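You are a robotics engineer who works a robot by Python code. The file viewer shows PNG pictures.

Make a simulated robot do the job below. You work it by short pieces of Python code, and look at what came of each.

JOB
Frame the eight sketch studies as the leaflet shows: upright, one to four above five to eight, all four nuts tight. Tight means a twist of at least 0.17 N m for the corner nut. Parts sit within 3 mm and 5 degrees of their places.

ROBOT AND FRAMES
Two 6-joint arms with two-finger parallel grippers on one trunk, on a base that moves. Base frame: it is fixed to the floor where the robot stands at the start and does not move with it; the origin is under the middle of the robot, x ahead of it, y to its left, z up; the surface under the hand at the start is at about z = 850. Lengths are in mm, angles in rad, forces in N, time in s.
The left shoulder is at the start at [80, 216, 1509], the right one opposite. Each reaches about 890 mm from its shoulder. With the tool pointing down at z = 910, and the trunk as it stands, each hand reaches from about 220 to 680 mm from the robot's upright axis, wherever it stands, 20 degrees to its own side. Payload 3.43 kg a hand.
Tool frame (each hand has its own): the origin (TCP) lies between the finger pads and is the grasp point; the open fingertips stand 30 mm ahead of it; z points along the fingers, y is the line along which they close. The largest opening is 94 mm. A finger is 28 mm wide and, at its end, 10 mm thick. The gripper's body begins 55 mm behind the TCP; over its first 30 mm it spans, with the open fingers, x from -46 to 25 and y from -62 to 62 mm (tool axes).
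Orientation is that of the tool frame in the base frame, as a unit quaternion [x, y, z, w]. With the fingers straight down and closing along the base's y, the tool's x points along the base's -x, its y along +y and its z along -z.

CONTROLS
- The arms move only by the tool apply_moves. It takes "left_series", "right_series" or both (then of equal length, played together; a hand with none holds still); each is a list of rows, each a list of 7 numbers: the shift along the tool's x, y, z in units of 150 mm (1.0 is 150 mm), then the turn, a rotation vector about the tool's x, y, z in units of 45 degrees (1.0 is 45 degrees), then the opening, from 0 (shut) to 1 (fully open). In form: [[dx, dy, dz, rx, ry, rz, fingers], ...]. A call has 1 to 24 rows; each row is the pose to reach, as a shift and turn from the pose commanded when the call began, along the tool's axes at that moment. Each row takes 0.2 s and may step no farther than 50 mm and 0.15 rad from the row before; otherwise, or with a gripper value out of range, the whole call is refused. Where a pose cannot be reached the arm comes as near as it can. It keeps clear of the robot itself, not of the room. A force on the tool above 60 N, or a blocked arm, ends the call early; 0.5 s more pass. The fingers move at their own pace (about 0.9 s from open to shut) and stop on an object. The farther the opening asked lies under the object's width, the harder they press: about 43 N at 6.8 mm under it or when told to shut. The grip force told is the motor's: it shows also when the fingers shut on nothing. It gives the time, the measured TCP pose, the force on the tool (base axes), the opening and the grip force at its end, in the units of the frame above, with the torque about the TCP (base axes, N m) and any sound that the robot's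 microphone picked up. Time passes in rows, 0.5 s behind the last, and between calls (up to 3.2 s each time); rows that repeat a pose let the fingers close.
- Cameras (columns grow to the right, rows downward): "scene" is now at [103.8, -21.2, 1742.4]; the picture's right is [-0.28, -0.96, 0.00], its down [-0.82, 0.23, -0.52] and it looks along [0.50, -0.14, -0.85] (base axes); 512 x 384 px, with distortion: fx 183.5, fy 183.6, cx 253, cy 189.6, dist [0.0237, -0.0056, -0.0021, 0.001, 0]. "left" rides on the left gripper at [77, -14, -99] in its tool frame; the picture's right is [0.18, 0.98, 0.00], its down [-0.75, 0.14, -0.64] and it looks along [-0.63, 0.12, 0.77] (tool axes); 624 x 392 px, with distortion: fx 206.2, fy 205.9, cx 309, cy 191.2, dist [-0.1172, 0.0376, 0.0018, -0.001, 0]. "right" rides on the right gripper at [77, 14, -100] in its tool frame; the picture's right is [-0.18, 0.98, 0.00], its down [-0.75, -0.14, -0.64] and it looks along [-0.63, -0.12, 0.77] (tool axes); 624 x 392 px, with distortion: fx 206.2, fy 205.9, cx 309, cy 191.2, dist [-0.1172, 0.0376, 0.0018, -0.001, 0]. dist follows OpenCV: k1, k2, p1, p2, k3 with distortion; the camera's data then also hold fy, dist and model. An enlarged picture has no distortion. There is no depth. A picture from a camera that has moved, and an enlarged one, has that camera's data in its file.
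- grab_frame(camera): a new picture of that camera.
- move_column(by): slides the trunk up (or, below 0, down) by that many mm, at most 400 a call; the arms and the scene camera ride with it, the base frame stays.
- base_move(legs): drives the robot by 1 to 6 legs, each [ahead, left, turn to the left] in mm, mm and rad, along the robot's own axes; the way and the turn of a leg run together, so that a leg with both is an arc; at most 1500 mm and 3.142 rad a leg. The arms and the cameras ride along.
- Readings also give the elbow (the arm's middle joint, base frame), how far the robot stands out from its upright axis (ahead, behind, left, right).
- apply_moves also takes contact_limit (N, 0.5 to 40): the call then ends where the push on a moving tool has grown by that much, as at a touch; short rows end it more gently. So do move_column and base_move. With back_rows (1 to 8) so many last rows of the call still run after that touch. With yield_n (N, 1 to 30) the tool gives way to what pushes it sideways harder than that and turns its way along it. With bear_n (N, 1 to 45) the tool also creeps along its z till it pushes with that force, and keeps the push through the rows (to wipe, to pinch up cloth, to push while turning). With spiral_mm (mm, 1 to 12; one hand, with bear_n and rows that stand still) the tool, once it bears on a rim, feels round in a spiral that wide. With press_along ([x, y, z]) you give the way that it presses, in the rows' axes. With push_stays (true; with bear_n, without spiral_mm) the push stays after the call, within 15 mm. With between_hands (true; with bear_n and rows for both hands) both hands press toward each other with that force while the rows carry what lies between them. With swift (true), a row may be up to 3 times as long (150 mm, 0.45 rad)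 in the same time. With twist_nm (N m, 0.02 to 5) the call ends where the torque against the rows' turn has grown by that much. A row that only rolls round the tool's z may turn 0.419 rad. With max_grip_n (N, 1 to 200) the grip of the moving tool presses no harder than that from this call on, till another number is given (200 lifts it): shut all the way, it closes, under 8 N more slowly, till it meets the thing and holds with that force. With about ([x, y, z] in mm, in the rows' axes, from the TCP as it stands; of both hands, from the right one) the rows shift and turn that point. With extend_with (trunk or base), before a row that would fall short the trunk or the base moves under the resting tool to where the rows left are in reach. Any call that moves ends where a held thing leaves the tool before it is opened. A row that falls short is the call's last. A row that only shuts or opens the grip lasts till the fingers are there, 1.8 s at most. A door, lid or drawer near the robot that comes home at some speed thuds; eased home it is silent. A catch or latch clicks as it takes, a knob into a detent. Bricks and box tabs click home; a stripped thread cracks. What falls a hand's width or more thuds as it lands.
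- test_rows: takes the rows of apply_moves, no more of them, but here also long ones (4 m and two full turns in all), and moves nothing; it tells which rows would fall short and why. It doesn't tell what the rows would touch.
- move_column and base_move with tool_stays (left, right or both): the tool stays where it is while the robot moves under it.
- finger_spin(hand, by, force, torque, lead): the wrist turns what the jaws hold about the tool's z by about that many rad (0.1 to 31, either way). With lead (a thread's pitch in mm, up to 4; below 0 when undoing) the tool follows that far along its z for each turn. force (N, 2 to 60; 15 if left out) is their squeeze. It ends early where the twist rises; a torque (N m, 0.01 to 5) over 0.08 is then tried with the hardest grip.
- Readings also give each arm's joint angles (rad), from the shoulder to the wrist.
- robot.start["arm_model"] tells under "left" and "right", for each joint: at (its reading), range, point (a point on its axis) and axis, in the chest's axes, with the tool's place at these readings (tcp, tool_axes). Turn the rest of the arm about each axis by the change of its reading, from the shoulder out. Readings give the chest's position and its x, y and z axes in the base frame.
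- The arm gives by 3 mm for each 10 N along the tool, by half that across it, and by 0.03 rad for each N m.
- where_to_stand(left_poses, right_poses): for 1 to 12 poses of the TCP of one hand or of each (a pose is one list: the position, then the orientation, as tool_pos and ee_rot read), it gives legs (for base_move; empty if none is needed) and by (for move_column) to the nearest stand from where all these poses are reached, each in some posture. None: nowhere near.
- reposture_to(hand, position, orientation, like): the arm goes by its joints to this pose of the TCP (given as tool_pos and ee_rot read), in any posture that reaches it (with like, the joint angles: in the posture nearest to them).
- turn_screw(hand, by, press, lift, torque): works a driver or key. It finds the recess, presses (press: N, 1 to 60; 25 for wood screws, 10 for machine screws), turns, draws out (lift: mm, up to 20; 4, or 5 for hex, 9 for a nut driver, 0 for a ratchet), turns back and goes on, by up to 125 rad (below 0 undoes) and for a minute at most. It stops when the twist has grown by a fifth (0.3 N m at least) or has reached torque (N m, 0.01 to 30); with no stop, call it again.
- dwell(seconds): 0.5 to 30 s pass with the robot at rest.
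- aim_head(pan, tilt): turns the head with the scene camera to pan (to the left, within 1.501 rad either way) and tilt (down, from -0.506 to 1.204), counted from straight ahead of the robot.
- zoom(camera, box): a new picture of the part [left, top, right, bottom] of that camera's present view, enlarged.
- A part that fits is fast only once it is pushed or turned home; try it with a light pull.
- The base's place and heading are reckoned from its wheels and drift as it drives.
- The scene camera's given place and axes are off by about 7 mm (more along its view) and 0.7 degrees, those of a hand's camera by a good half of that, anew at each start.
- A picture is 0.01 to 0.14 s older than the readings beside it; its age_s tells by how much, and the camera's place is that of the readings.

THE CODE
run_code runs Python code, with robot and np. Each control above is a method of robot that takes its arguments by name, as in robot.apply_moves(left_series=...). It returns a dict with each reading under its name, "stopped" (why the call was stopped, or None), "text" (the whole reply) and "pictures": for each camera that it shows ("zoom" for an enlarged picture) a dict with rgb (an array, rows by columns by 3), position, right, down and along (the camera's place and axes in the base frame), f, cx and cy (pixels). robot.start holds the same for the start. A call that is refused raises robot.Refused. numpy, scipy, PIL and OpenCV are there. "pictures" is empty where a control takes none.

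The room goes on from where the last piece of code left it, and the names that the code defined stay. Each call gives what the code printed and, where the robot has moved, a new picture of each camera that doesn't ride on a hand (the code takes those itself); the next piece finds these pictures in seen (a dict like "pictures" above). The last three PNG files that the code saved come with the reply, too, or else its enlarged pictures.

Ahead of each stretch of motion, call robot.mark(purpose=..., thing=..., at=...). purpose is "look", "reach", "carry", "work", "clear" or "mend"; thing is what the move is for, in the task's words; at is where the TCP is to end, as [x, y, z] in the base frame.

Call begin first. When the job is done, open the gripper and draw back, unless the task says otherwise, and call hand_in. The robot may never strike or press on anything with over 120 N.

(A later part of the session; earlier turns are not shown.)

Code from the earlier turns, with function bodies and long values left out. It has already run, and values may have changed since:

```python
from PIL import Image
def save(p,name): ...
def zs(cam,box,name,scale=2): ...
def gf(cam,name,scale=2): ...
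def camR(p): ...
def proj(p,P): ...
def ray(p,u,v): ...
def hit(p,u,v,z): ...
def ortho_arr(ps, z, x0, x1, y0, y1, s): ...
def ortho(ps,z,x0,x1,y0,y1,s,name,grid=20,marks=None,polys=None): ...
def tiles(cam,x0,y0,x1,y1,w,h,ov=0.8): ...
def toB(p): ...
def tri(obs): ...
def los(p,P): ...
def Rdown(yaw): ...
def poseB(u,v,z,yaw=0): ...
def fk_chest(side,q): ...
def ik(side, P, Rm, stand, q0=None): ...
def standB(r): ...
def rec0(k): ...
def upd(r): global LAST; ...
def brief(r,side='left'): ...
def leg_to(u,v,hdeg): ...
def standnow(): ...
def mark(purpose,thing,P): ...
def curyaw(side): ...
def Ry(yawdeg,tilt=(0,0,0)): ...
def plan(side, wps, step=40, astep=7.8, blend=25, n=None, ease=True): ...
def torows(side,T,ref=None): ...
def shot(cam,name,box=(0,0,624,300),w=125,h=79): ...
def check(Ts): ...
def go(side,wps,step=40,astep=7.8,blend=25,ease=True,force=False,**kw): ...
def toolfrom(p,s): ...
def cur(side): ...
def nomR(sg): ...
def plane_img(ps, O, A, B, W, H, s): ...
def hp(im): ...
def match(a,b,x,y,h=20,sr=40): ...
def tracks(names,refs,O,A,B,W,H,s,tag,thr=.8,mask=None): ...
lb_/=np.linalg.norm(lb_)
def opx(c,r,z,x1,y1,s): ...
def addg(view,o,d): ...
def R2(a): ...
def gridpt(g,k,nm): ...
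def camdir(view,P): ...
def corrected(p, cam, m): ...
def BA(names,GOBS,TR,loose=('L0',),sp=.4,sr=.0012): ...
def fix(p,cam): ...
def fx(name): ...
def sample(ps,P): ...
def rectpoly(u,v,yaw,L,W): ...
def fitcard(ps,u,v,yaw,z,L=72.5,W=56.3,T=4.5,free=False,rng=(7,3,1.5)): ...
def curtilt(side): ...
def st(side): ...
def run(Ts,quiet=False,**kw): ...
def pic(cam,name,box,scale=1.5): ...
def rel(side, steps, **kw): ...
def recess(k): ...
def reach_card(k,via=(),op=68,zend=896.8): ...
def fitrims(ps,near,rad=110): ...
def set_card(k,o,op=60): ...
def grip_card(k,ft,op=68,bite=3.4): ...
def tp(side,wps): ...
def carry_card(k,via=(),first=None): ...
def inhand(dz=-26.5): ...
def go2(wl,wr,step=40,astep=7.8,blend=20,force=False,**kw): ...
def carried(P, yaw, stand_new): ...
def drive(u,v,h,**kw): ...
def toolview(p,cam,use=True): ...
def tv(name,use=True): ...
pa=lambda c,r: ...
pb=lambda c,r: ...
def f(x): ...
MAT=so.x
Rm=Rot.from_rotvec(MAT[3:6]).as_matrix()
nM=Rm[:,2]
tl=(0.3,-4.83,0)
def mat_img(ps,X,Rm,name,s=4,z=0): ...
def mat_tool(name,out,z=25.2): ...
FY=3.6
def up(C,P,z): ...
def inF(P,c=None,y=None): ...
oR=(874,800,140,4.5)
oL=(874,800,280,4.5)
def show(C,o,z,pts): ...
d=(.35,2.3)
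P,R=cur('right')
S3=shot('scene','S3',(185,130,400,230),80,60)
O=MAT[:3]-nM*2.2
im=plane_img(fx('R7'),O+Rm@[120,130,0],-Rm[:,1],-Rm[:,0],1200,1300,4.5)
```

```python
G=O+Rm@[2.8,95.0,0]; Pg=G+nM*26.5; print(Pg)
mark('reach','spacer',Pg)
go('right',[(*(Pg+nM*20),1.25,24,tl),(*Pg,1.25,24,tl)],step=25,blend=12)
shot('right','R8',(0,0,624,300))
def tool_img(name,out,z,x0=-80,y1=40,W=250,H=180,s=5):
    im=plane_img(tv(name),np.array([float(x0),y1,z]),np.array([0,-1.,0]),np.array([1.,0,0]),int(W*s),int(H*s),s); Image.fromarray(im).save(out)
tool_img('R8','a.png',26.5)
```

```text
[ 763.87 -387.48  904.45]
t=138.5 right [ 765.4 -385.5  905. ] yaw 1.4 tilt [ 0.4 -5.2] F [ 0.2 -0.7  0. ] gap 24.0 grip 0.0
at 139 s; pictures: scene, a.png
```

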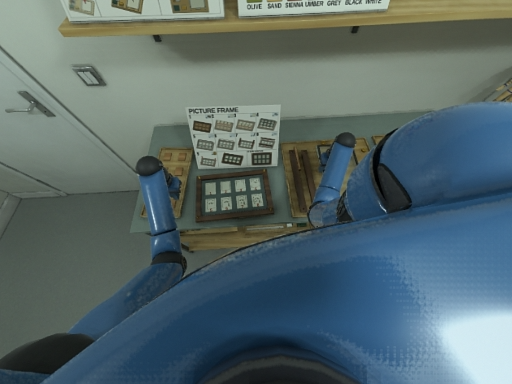

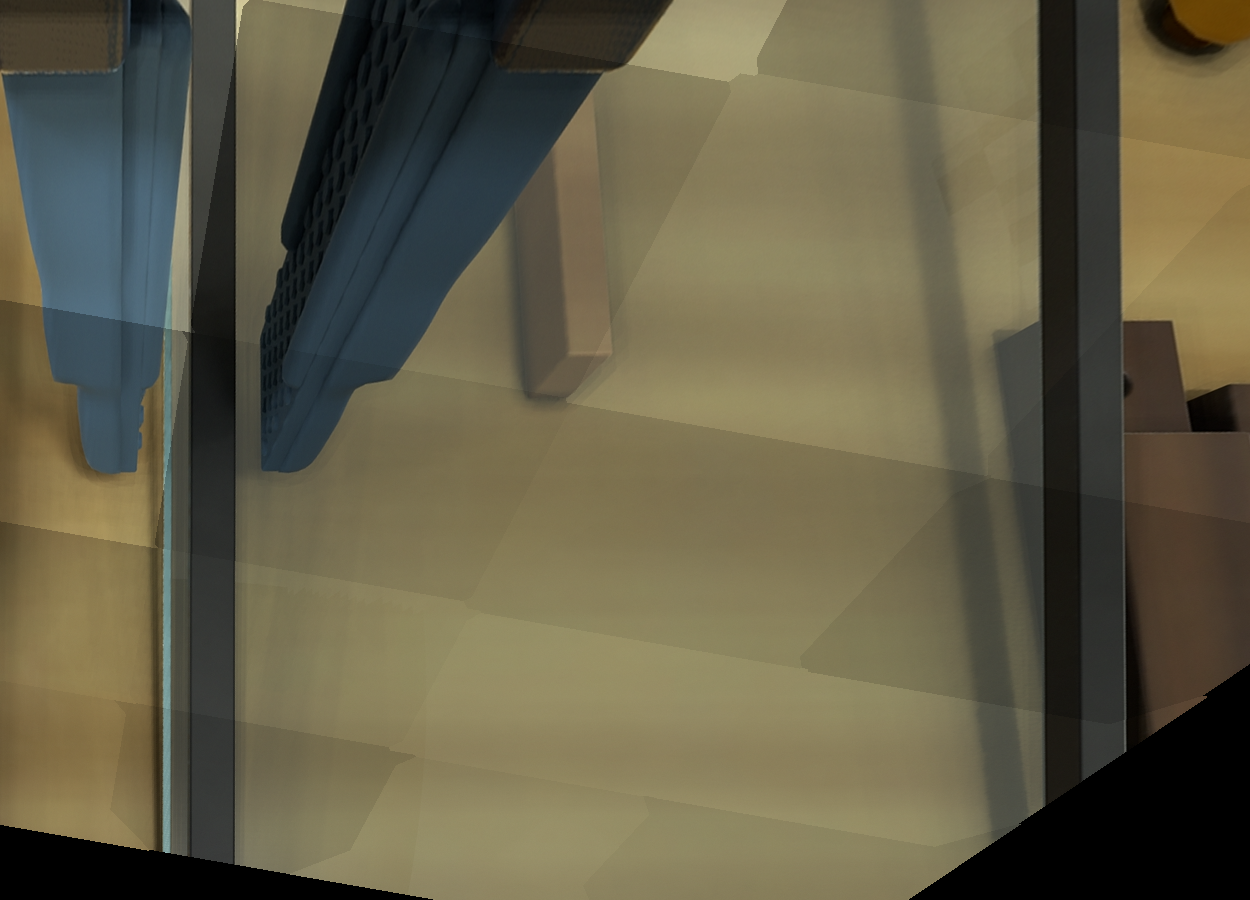

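```python
r=rel('right',[(.1,-2.6,-1.5,0,24),(.1,-2.6,-1.5,0,0)],max_grip_n=35)
assert 5<r['right_finger_gap']<11
shot('right','R8',(0,0,624,300)); tool_img('R8','a.png',26.1)
P,R=cur('right')
mark('carry','spacer',[570,67,904])
go('right',[(P[0]-2,P[1],P[2]+22,1.25,0,tl),(P[0]-22,P[1]+25,955,5,0)],step=18,blend=12)
shot('right','R9',(0,0,624,300)); tool_img('R9','b.png',26.1)
```

```text
t=139.6 right [ 764.6 -389.5  903.2] yaw 1.1 F [-0.6 -0.3 -0.8] T [0.03 0.04 0.02] gap 7.9 grip 33.0  
t=140.9 right [ 741.8 -362.4  955. ] yaw 5.1 tilt [0.2 0.2] F [ 0.  -0.5  0.4] gap 7.9 grip 33.1
at 141 s; pictures: scene, a.png, b.png
```

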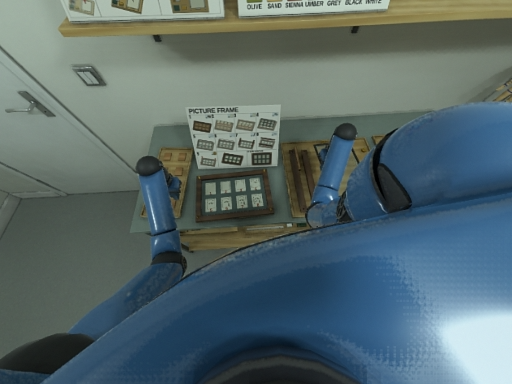

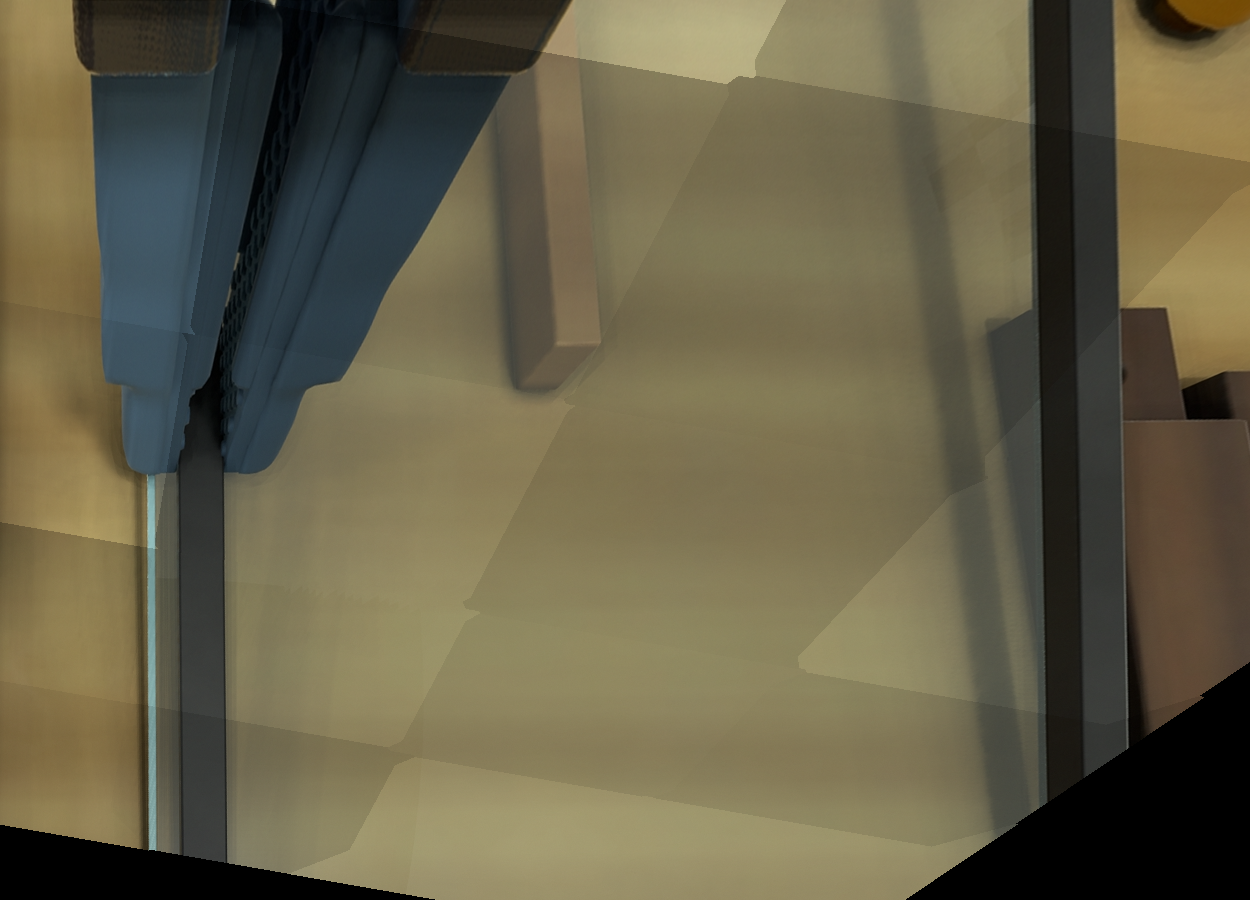

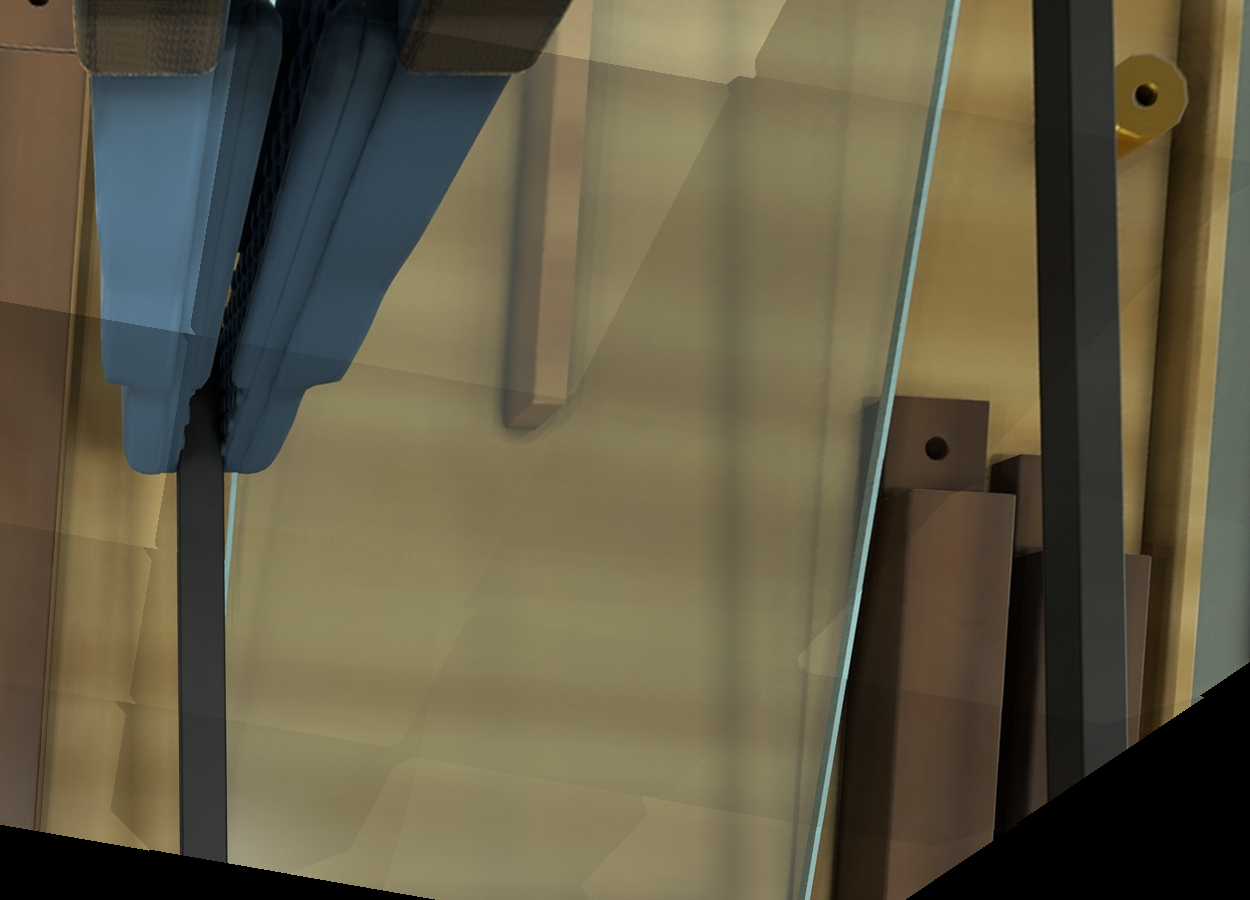

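```python
mark('carry','spacer',[570,70,904])
go('right',[(635,-235,952,52,0),(610,-80,950,78,0),(570.1,70,946,93.15,0),(570.1,70,911,93.15,0)],step=30,astep=6,blend=30)
shot('right','R10',(0,0,624,300)); shot('left','L13',(0,0,624,300))
ortho(fx('R10'),874,520,800,-60,140,4.5,'a.png',grid=0)
ortho(fx('L13'),874,520,800,60,280,4.5,'b.png',grid=0)
CR=fx('R10')[0]['position']; CL=fx('L13')[0]['position']; print(CR,CL)
```

```text
t=145.5 right [572.4  69.2 910.1] yaw 93.3 tilt [-0.4 -0. ] F [ 0.8 -0.1 -0.1] gap 7.9 grip 32.7 
[ 561.23   -7.44 1008.81] [ 545.44  299.26 1066.7 ]
at 146 s; pictures: scene, a.png, b.png
```

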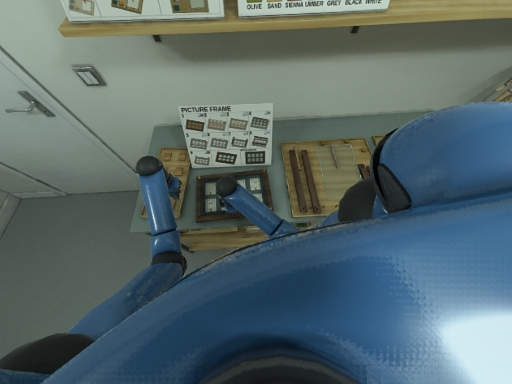

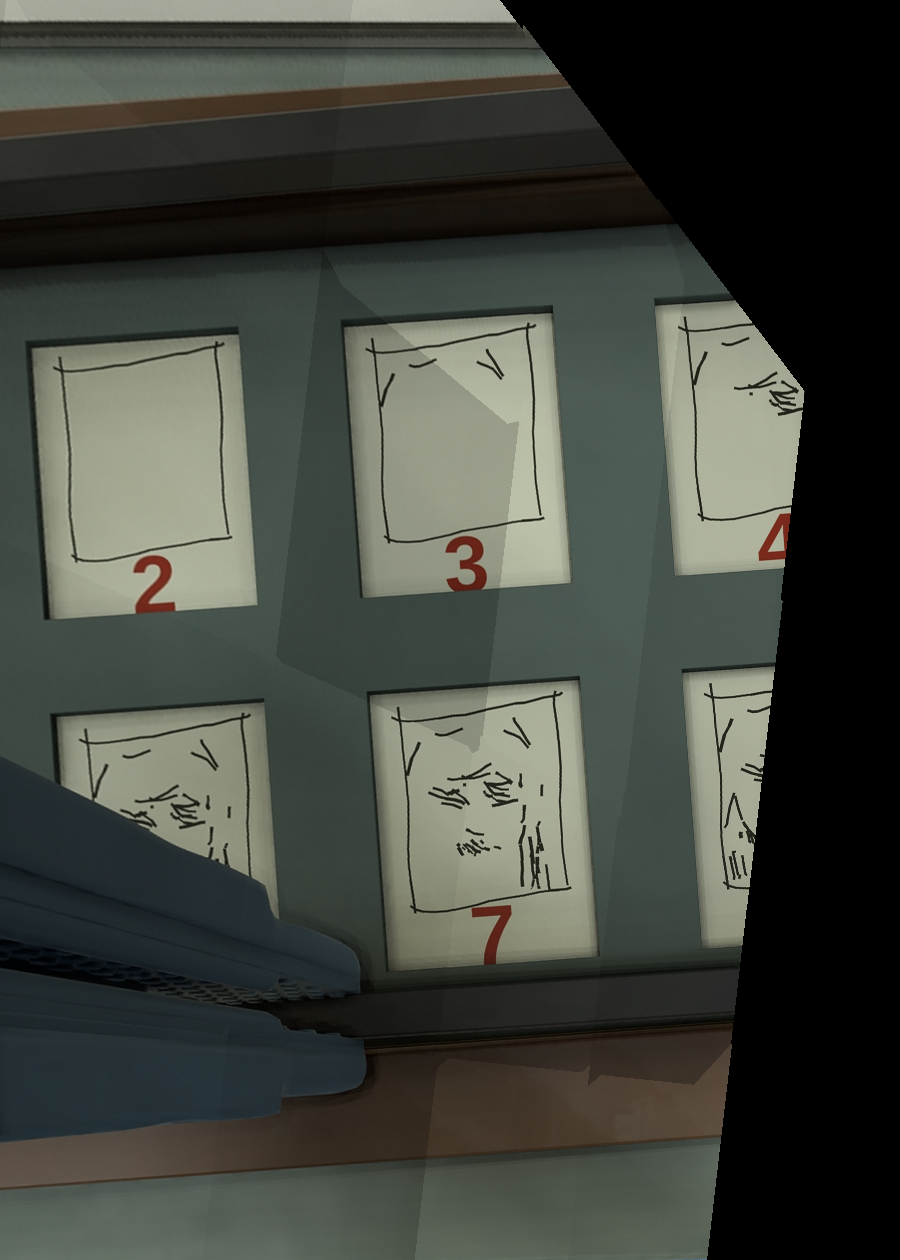

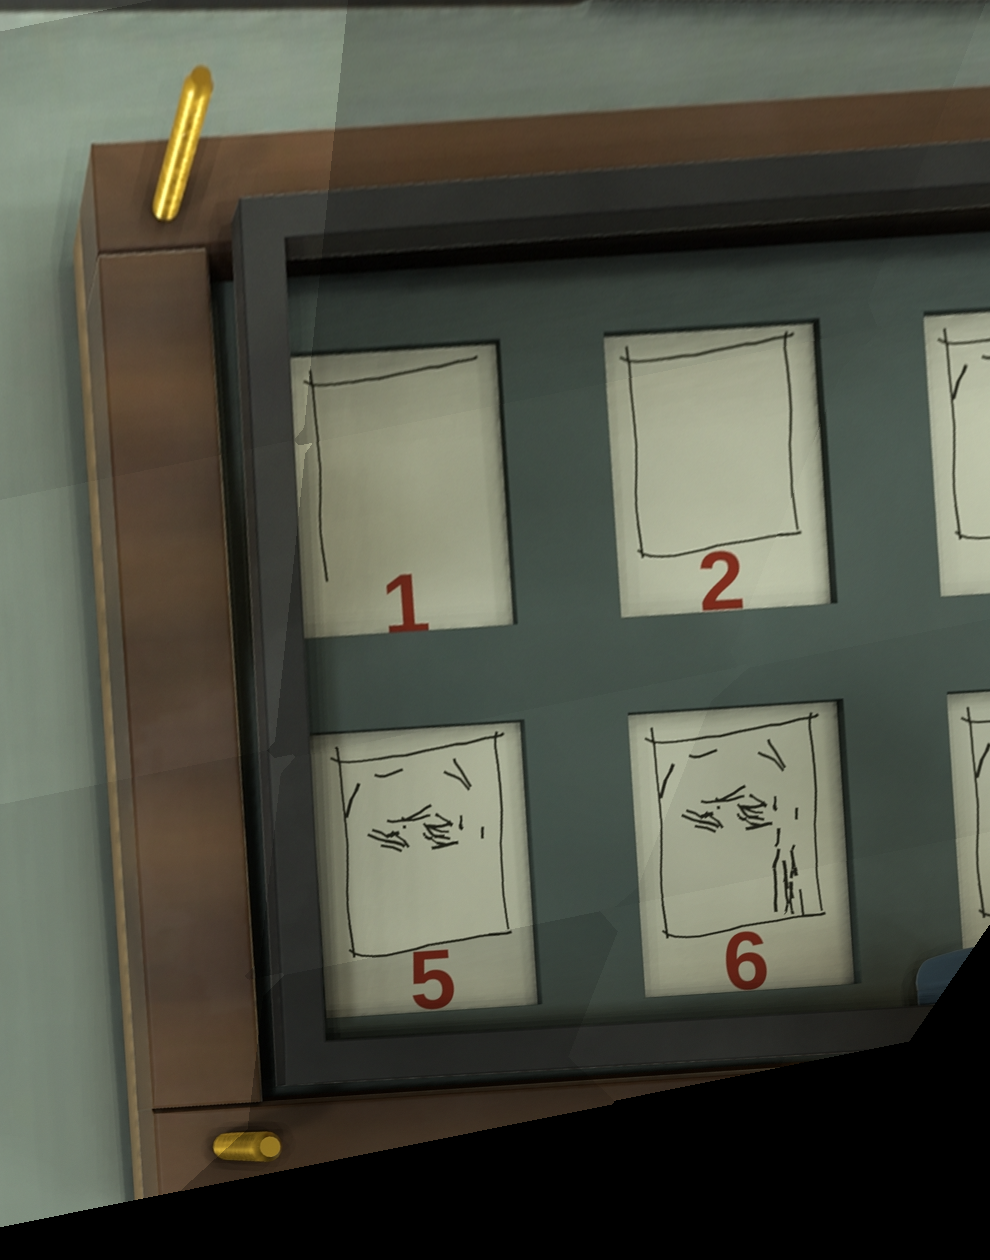

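```python
print('right: frame'); show(CR,oR,873.5,{'far1':(0,111),'far2':(555,74),'near1':(0,1188),'near2':(720,1136)})
print('right: mat'); show(CR,oR,867,{'3FL':(341,320),'3FR':(553,306),'7NL':(387,971),'7NR':(599,956),'2FL':(26,341)})
for z in (883,884):
  print('right: spacer',z); show(CR,oR,z,{'far1':(0,137),'far2':(567,87),'nearin1':(390,991),'nearin2':(735,967),'nearout1':(390,1034),'nearout2':(733,1010)})
for z in (882.5,884):
  print('left: spacer',z); show(CL,oL,z,{'FL':(240,199),'FLin':(285,238),'NLin':(325,1040),'NL':(283,1085),'far':(990,141),'nearin':(915,1005)})
print('left: mat'); show(CL,oL,867,{'1FR':(500,339),'2FR':(820,318),'5NR':(541,1003),'6NR':(860,983),'2FL':(603,333)})
```

```text
right: frame
   far1 [120.7   59.67]
   far2 [121.16 -64.39]
   near1 [-119.05   74.76]
   near2 [-117.55  -86.25]
right: mat
   3FL [ 77.68 -10.37]
   3FR [ 77.83 -60.04]
   7NL [-74.87 -11.55]
   7NR [-74.49 -61.23]
   2FL [77.4  63.43]
right: spacer 883
   far1 [99.62 50.6 ]
   far2 [102.58 -67.41]
   nearin1 [-82.22 -19.  ]
   nearin2 [-81.74 -90.72]
   nearout1 [-91.12 -18.44]
   nearout2 [-90.62 -89.75]
right: spacer 884
   far1 [98.01 49.6 ]
   far2 [100.95 -67.47]
   nearin1 [-82.38 -19.44]
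   nearin2 [-81.91 -90.59]
   nearout1 [-91.21 -18.89]
   nearout2 [-90.72 -89.63]
left: spacer 882.5
   FL [ 96.75 150.69]
   FLin [ 87.88 141.67]
   NLin [-82.68 143.88]
   NL [-91.66 153.39]
   far [99.04 -9.09]
   nearin [-83.13  18.33]
left: spacer 884
   FL [ 95.15 151.35]
   FLin [ 86.35 142.41]
   NLin [-82.82 144.61]
   NL [-91.72 154.03]
   far [97.42 -7.12]
   nearin [-83.26  20.08]
left: mat
   1FR [77.32 86.05]
   2FR [77.52 12.2 ]
   5NR [-75.89  86.23]
   6NR [-75.9   12.62]
   2FL [77.21 62.29]
at 146 s; pictures: none, as the robot has not moved
```

```python
d=R2(np.radians(FY))@[-1.2,1.7]
r=rel('right',[(*d,-2,.25,0),(*d,-4.5,.25,0),(*d,-6,.25,0),(*d,-7,.25,0),(*d,-7.8,.25,0)],contact_limit=3)
shot('right','R11',(0,0,624,300)); shot('left','L14',(0,0,624,300)); S4=shot('scene','S4',(190,165,280,228),70,52)
ortho(fx('R11'),874,520,800,-60,140,4,'a.png',grid=0)
ortho(fx('L14'),874,520,800,60,280,4,'b.png',grid=0)
ortho(S4,874,520,830,-140,290,3,'c.png',grid=0)
```

```text
t=147.0 right [570.6  70.7 904.6] yaw 93.3 F [-1.7  0.4  1.9] T [0.   0.03 0.02] gap 7.9 grip 32.7 stopped in row 5 (right hand): the force on the tool changed by as much as was asked; the commanded pose now lies on the row's line, as far along as the tool got ["stopped in row 5 (right hand): the force on the tool changed by as much as was asked; the commanded pose now lies on the row's line, as far along as the tool got"]
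at 147 s; pictures: scene, a.png, b.png, c.png
```

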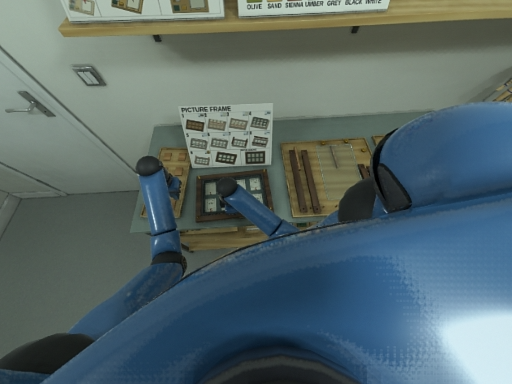

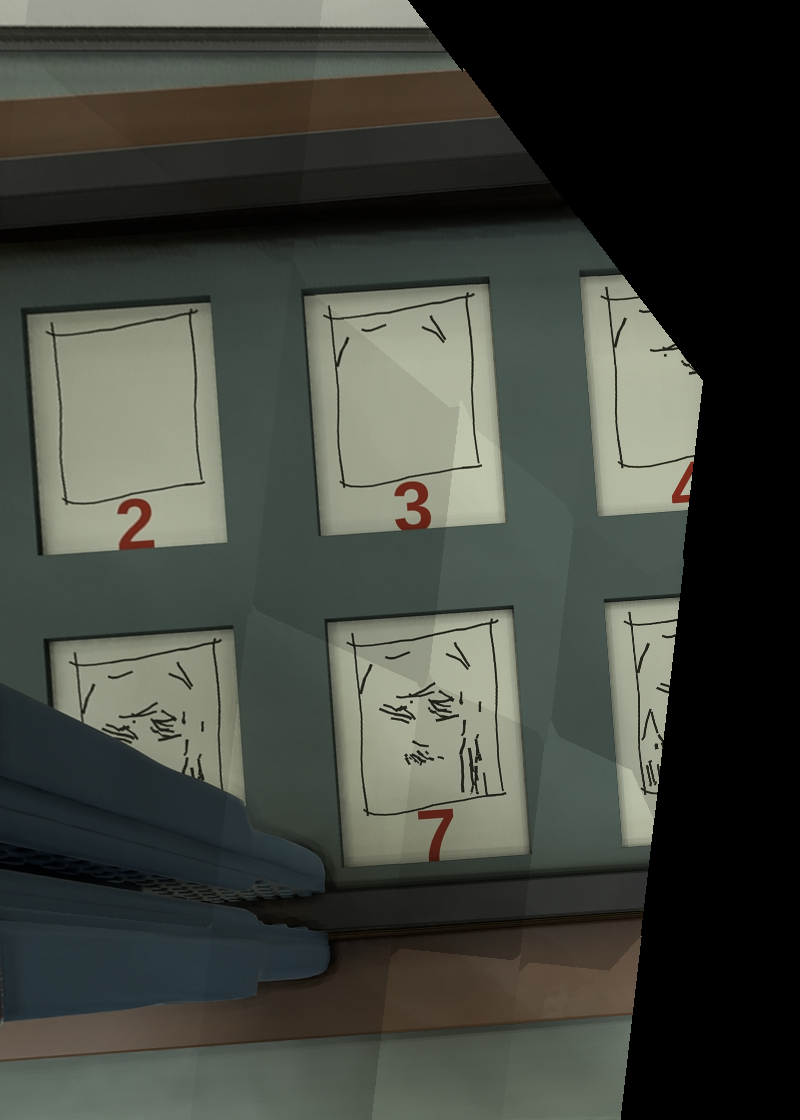

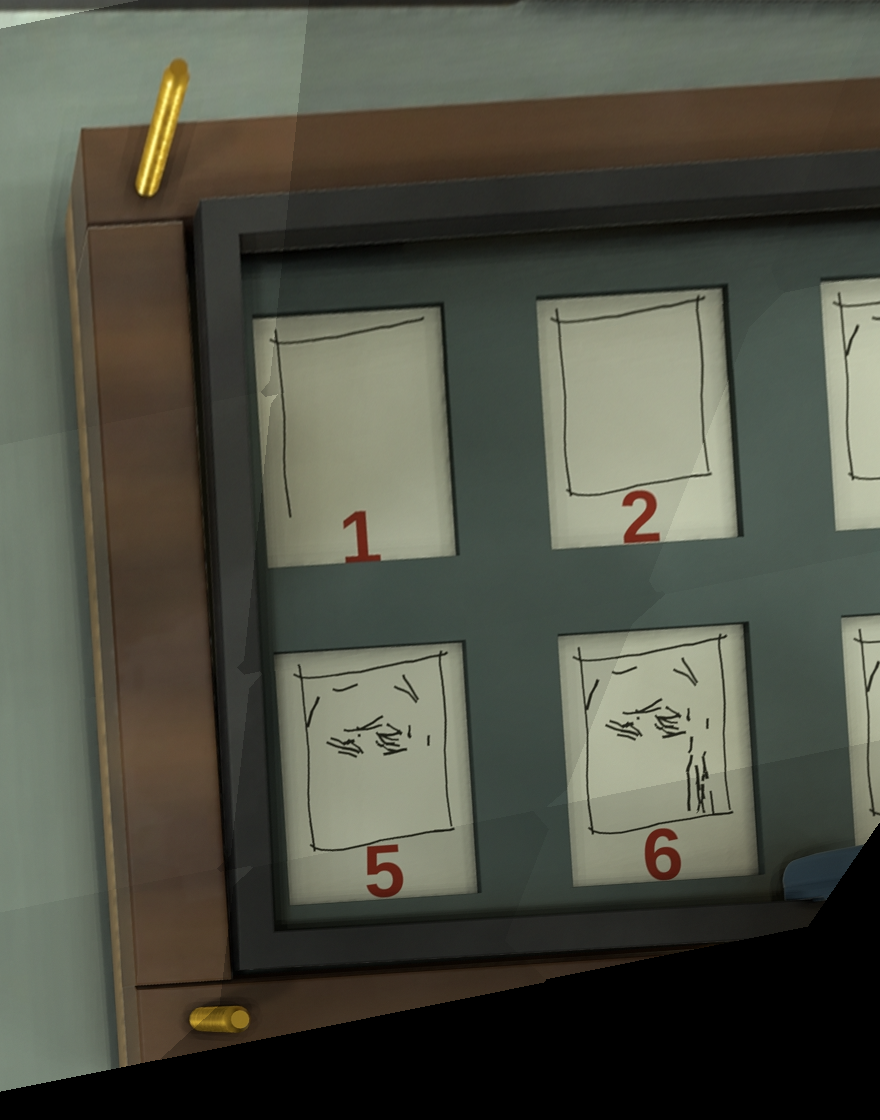

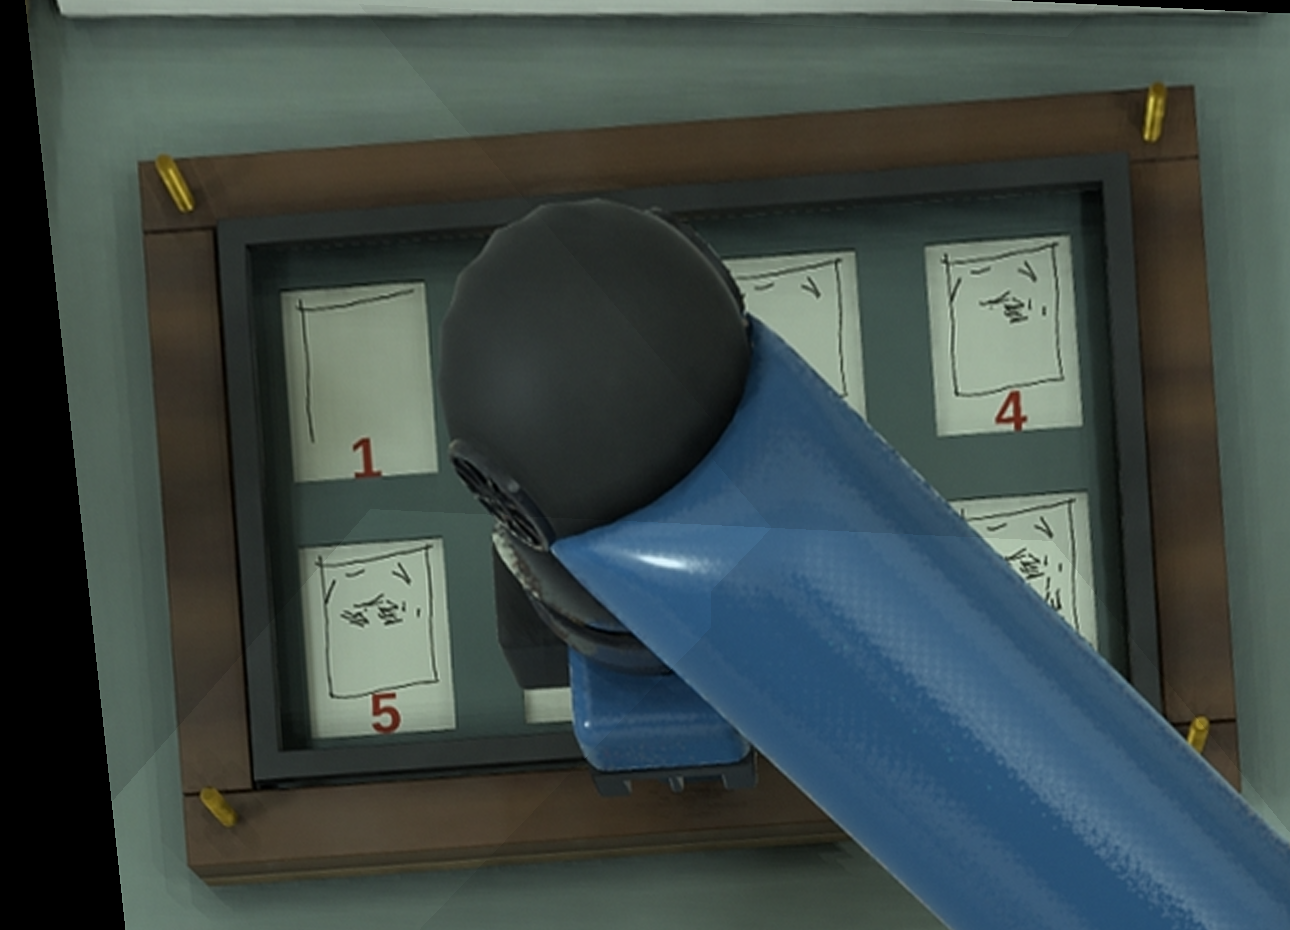

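```python
S5=shot('scene','S5',(170,100,400,230),80,60)
Ol=np.array([828.,330,850])+lb_*200
a=plane_img(S3,Ol,np.array([0,-1.,0]),-lb_,1100,480,2); b=plane_img(S5,Ol,np.array([0,-1.,0]),-lb_,1100,480,2)
Image.fromarray(np.vstack([a,b])).save('a.png')
ga,gb=hp(a),hp(b)
for x,y in ((300,300),(560,300),(860,300),(300,180),(860,170)):
    m=match(ga,gb,x,y,h=40,sr=90); print(x,y,m and (round(m[0],2),'left %.1f'%((x-m[1])/2),'up %.1f'%((y-m[2])/2)))
zs('scene',[160,95,300,200],'b.png')
```

```text
300 300 (0.96, 'left 30.6', 'up 7.1')
560 300 (0.95, 'left 31.7', 'up 7.7')
860 300 (0.97, 'left 32.7', 'up 8.4')
300 180 (0.96, 'left 31.0', 'up 6.7')
860 170 (0.99, 'left 33.4', 'up 8.0')
at 147 s; pictures: a.png, b.png
```

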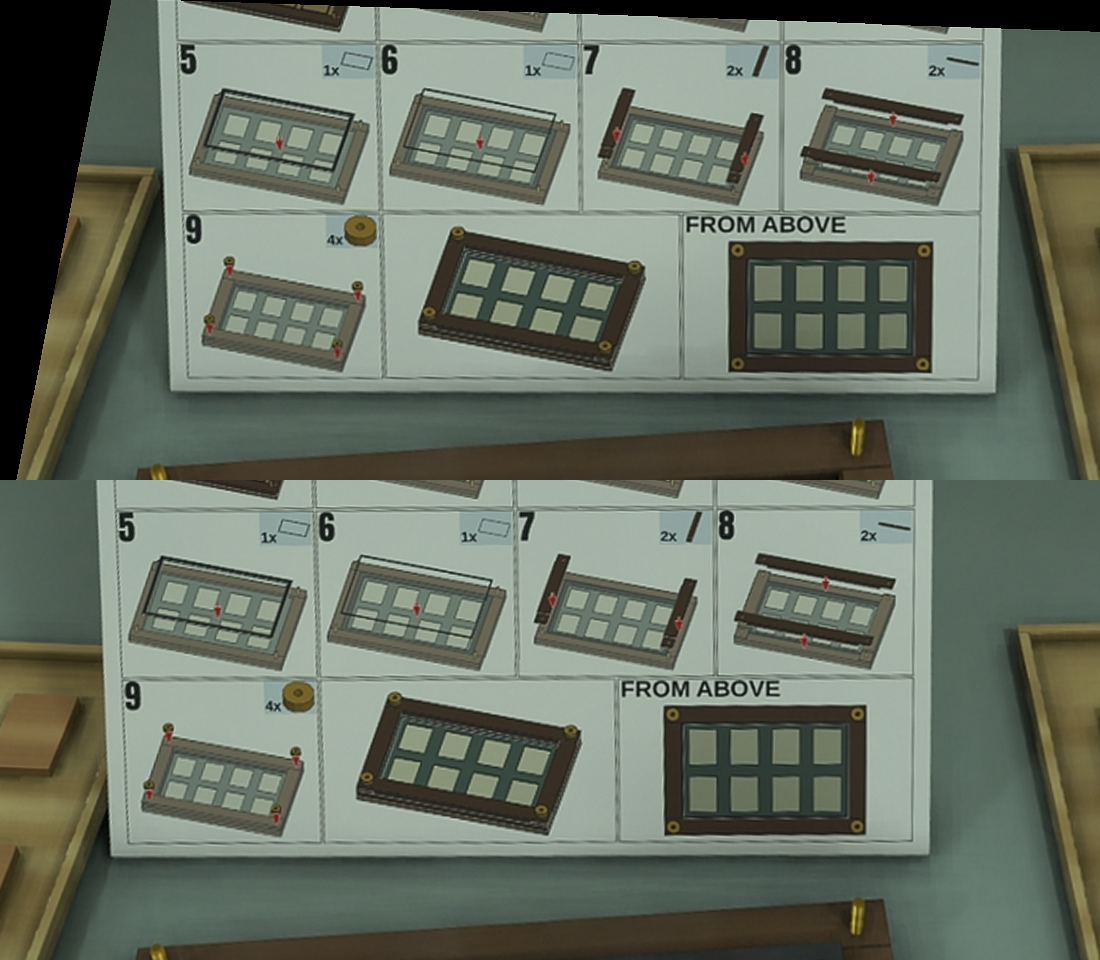

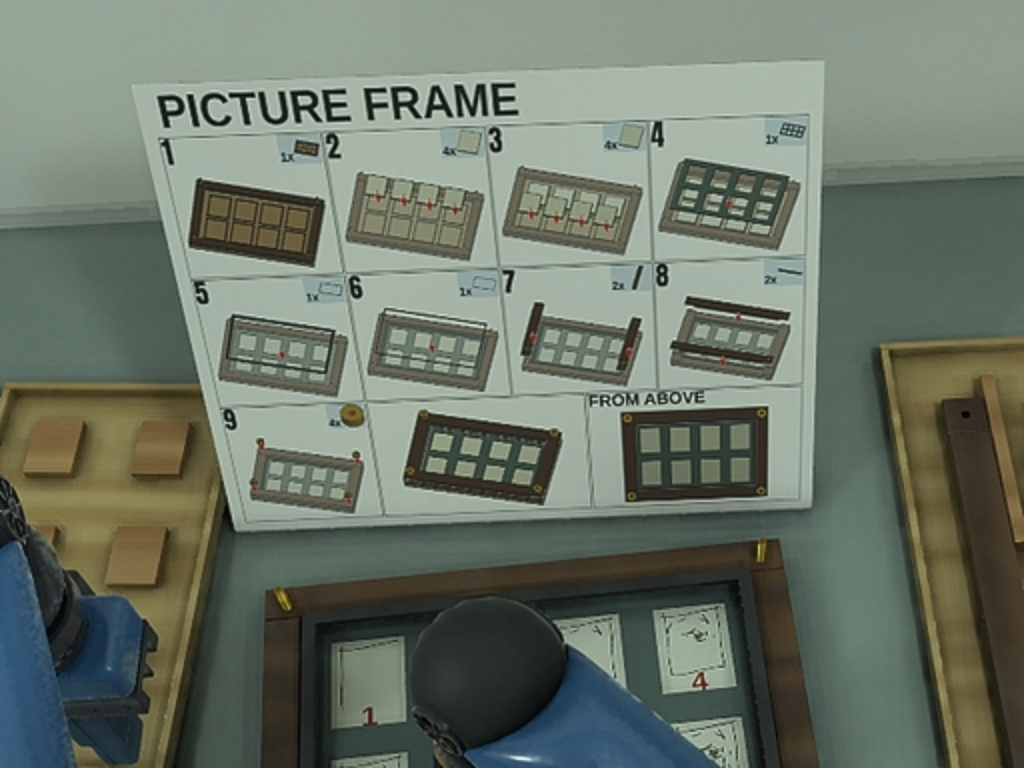

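```python
mark('clear','spacer',[570,70,935])
r=rel('right',[(0,0,0,0,16)])
shot('right','R11',(0,0,624,300)); shot('left','L14',(0,0,624,300)); S4=shot('scene','S4',(190,165,280,228),70,52)
ortho(fx('R11'),874,520,800,-60,140,4,'a.png',grid=0)
ortho(fx('L14'),874,520,800,60,280,4,'b.png',grid=0)
ortho(S4,874,520,830,-140,290,3,'c.png',grid=0)
```

```text
t=147.8 right [571.8  68.7 904.7] yaw 93.4 F [-0.5 -0.   0.3] T [ 0.04 -0.02 -0.01] gap 15.9 grip 0.1
at 148 s; pictures: scene, a.png, b.png, c.png
```

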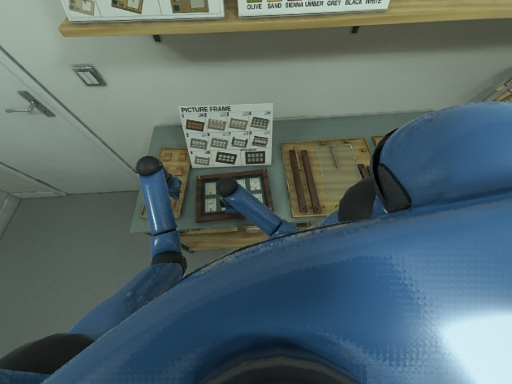

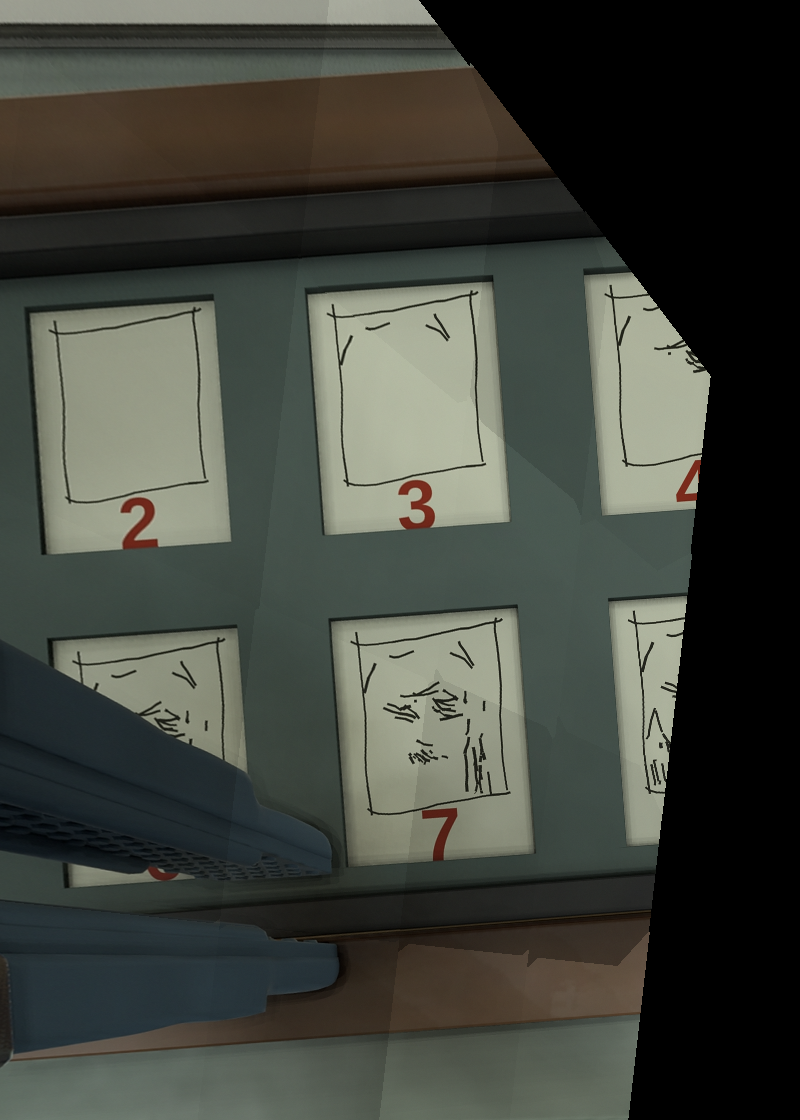

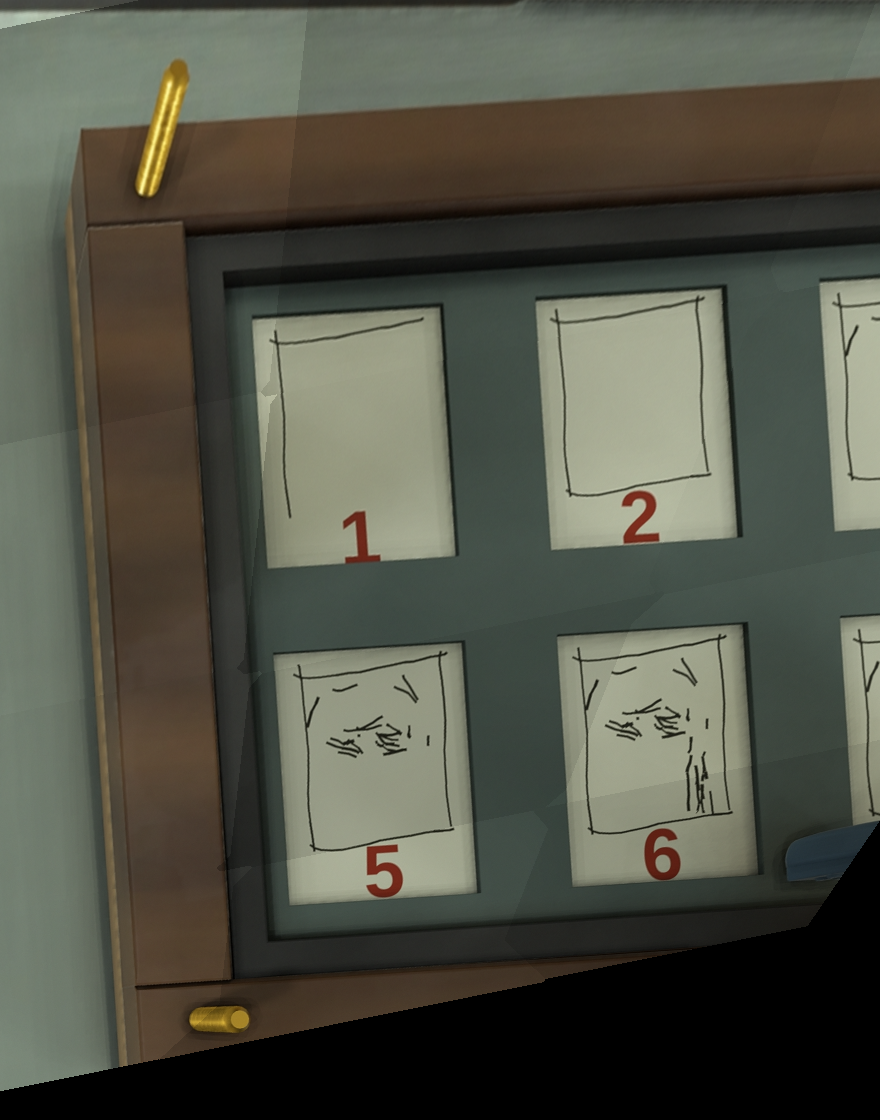

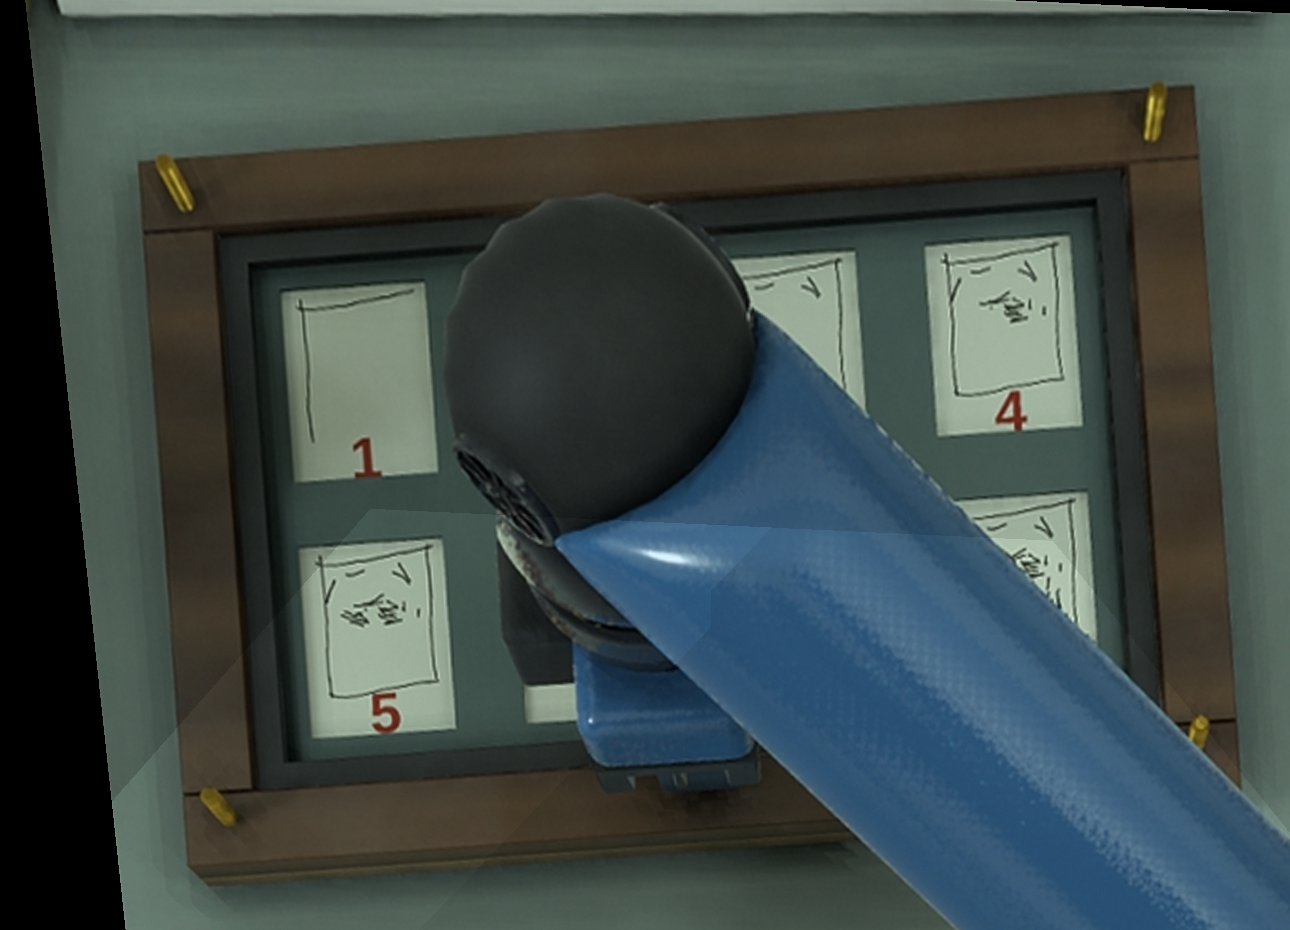

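```python
ims=[ortho_arr(fx(n),872,560,820,-670,-545,3.6) for n in ('R2','R9','R4')]
Image.fromarray(np.hstack(ims)).save('a.png')
for n in ('R2','R9','R4','R7','R8'): print(n,fx(n)[0]['position'])
ims=[ortho_arr(fx(n),872,720,820,-660,-545,6) for n in ('R7','R9')]
Image.fromarray(np.hstack(ims)).save('b.png')
```

```text
R2 [ 594.57 -451.84 1081.61]
R9 [ 664.48 -354.08 1053.42]
R4 [ 644.54 -449.26 1048.61]
R7 [ 597.42 -379.42 1054.15]
R8 [ 679.08 -375.83  993.96]
at 148 s; pictures: a.png, b.png
```

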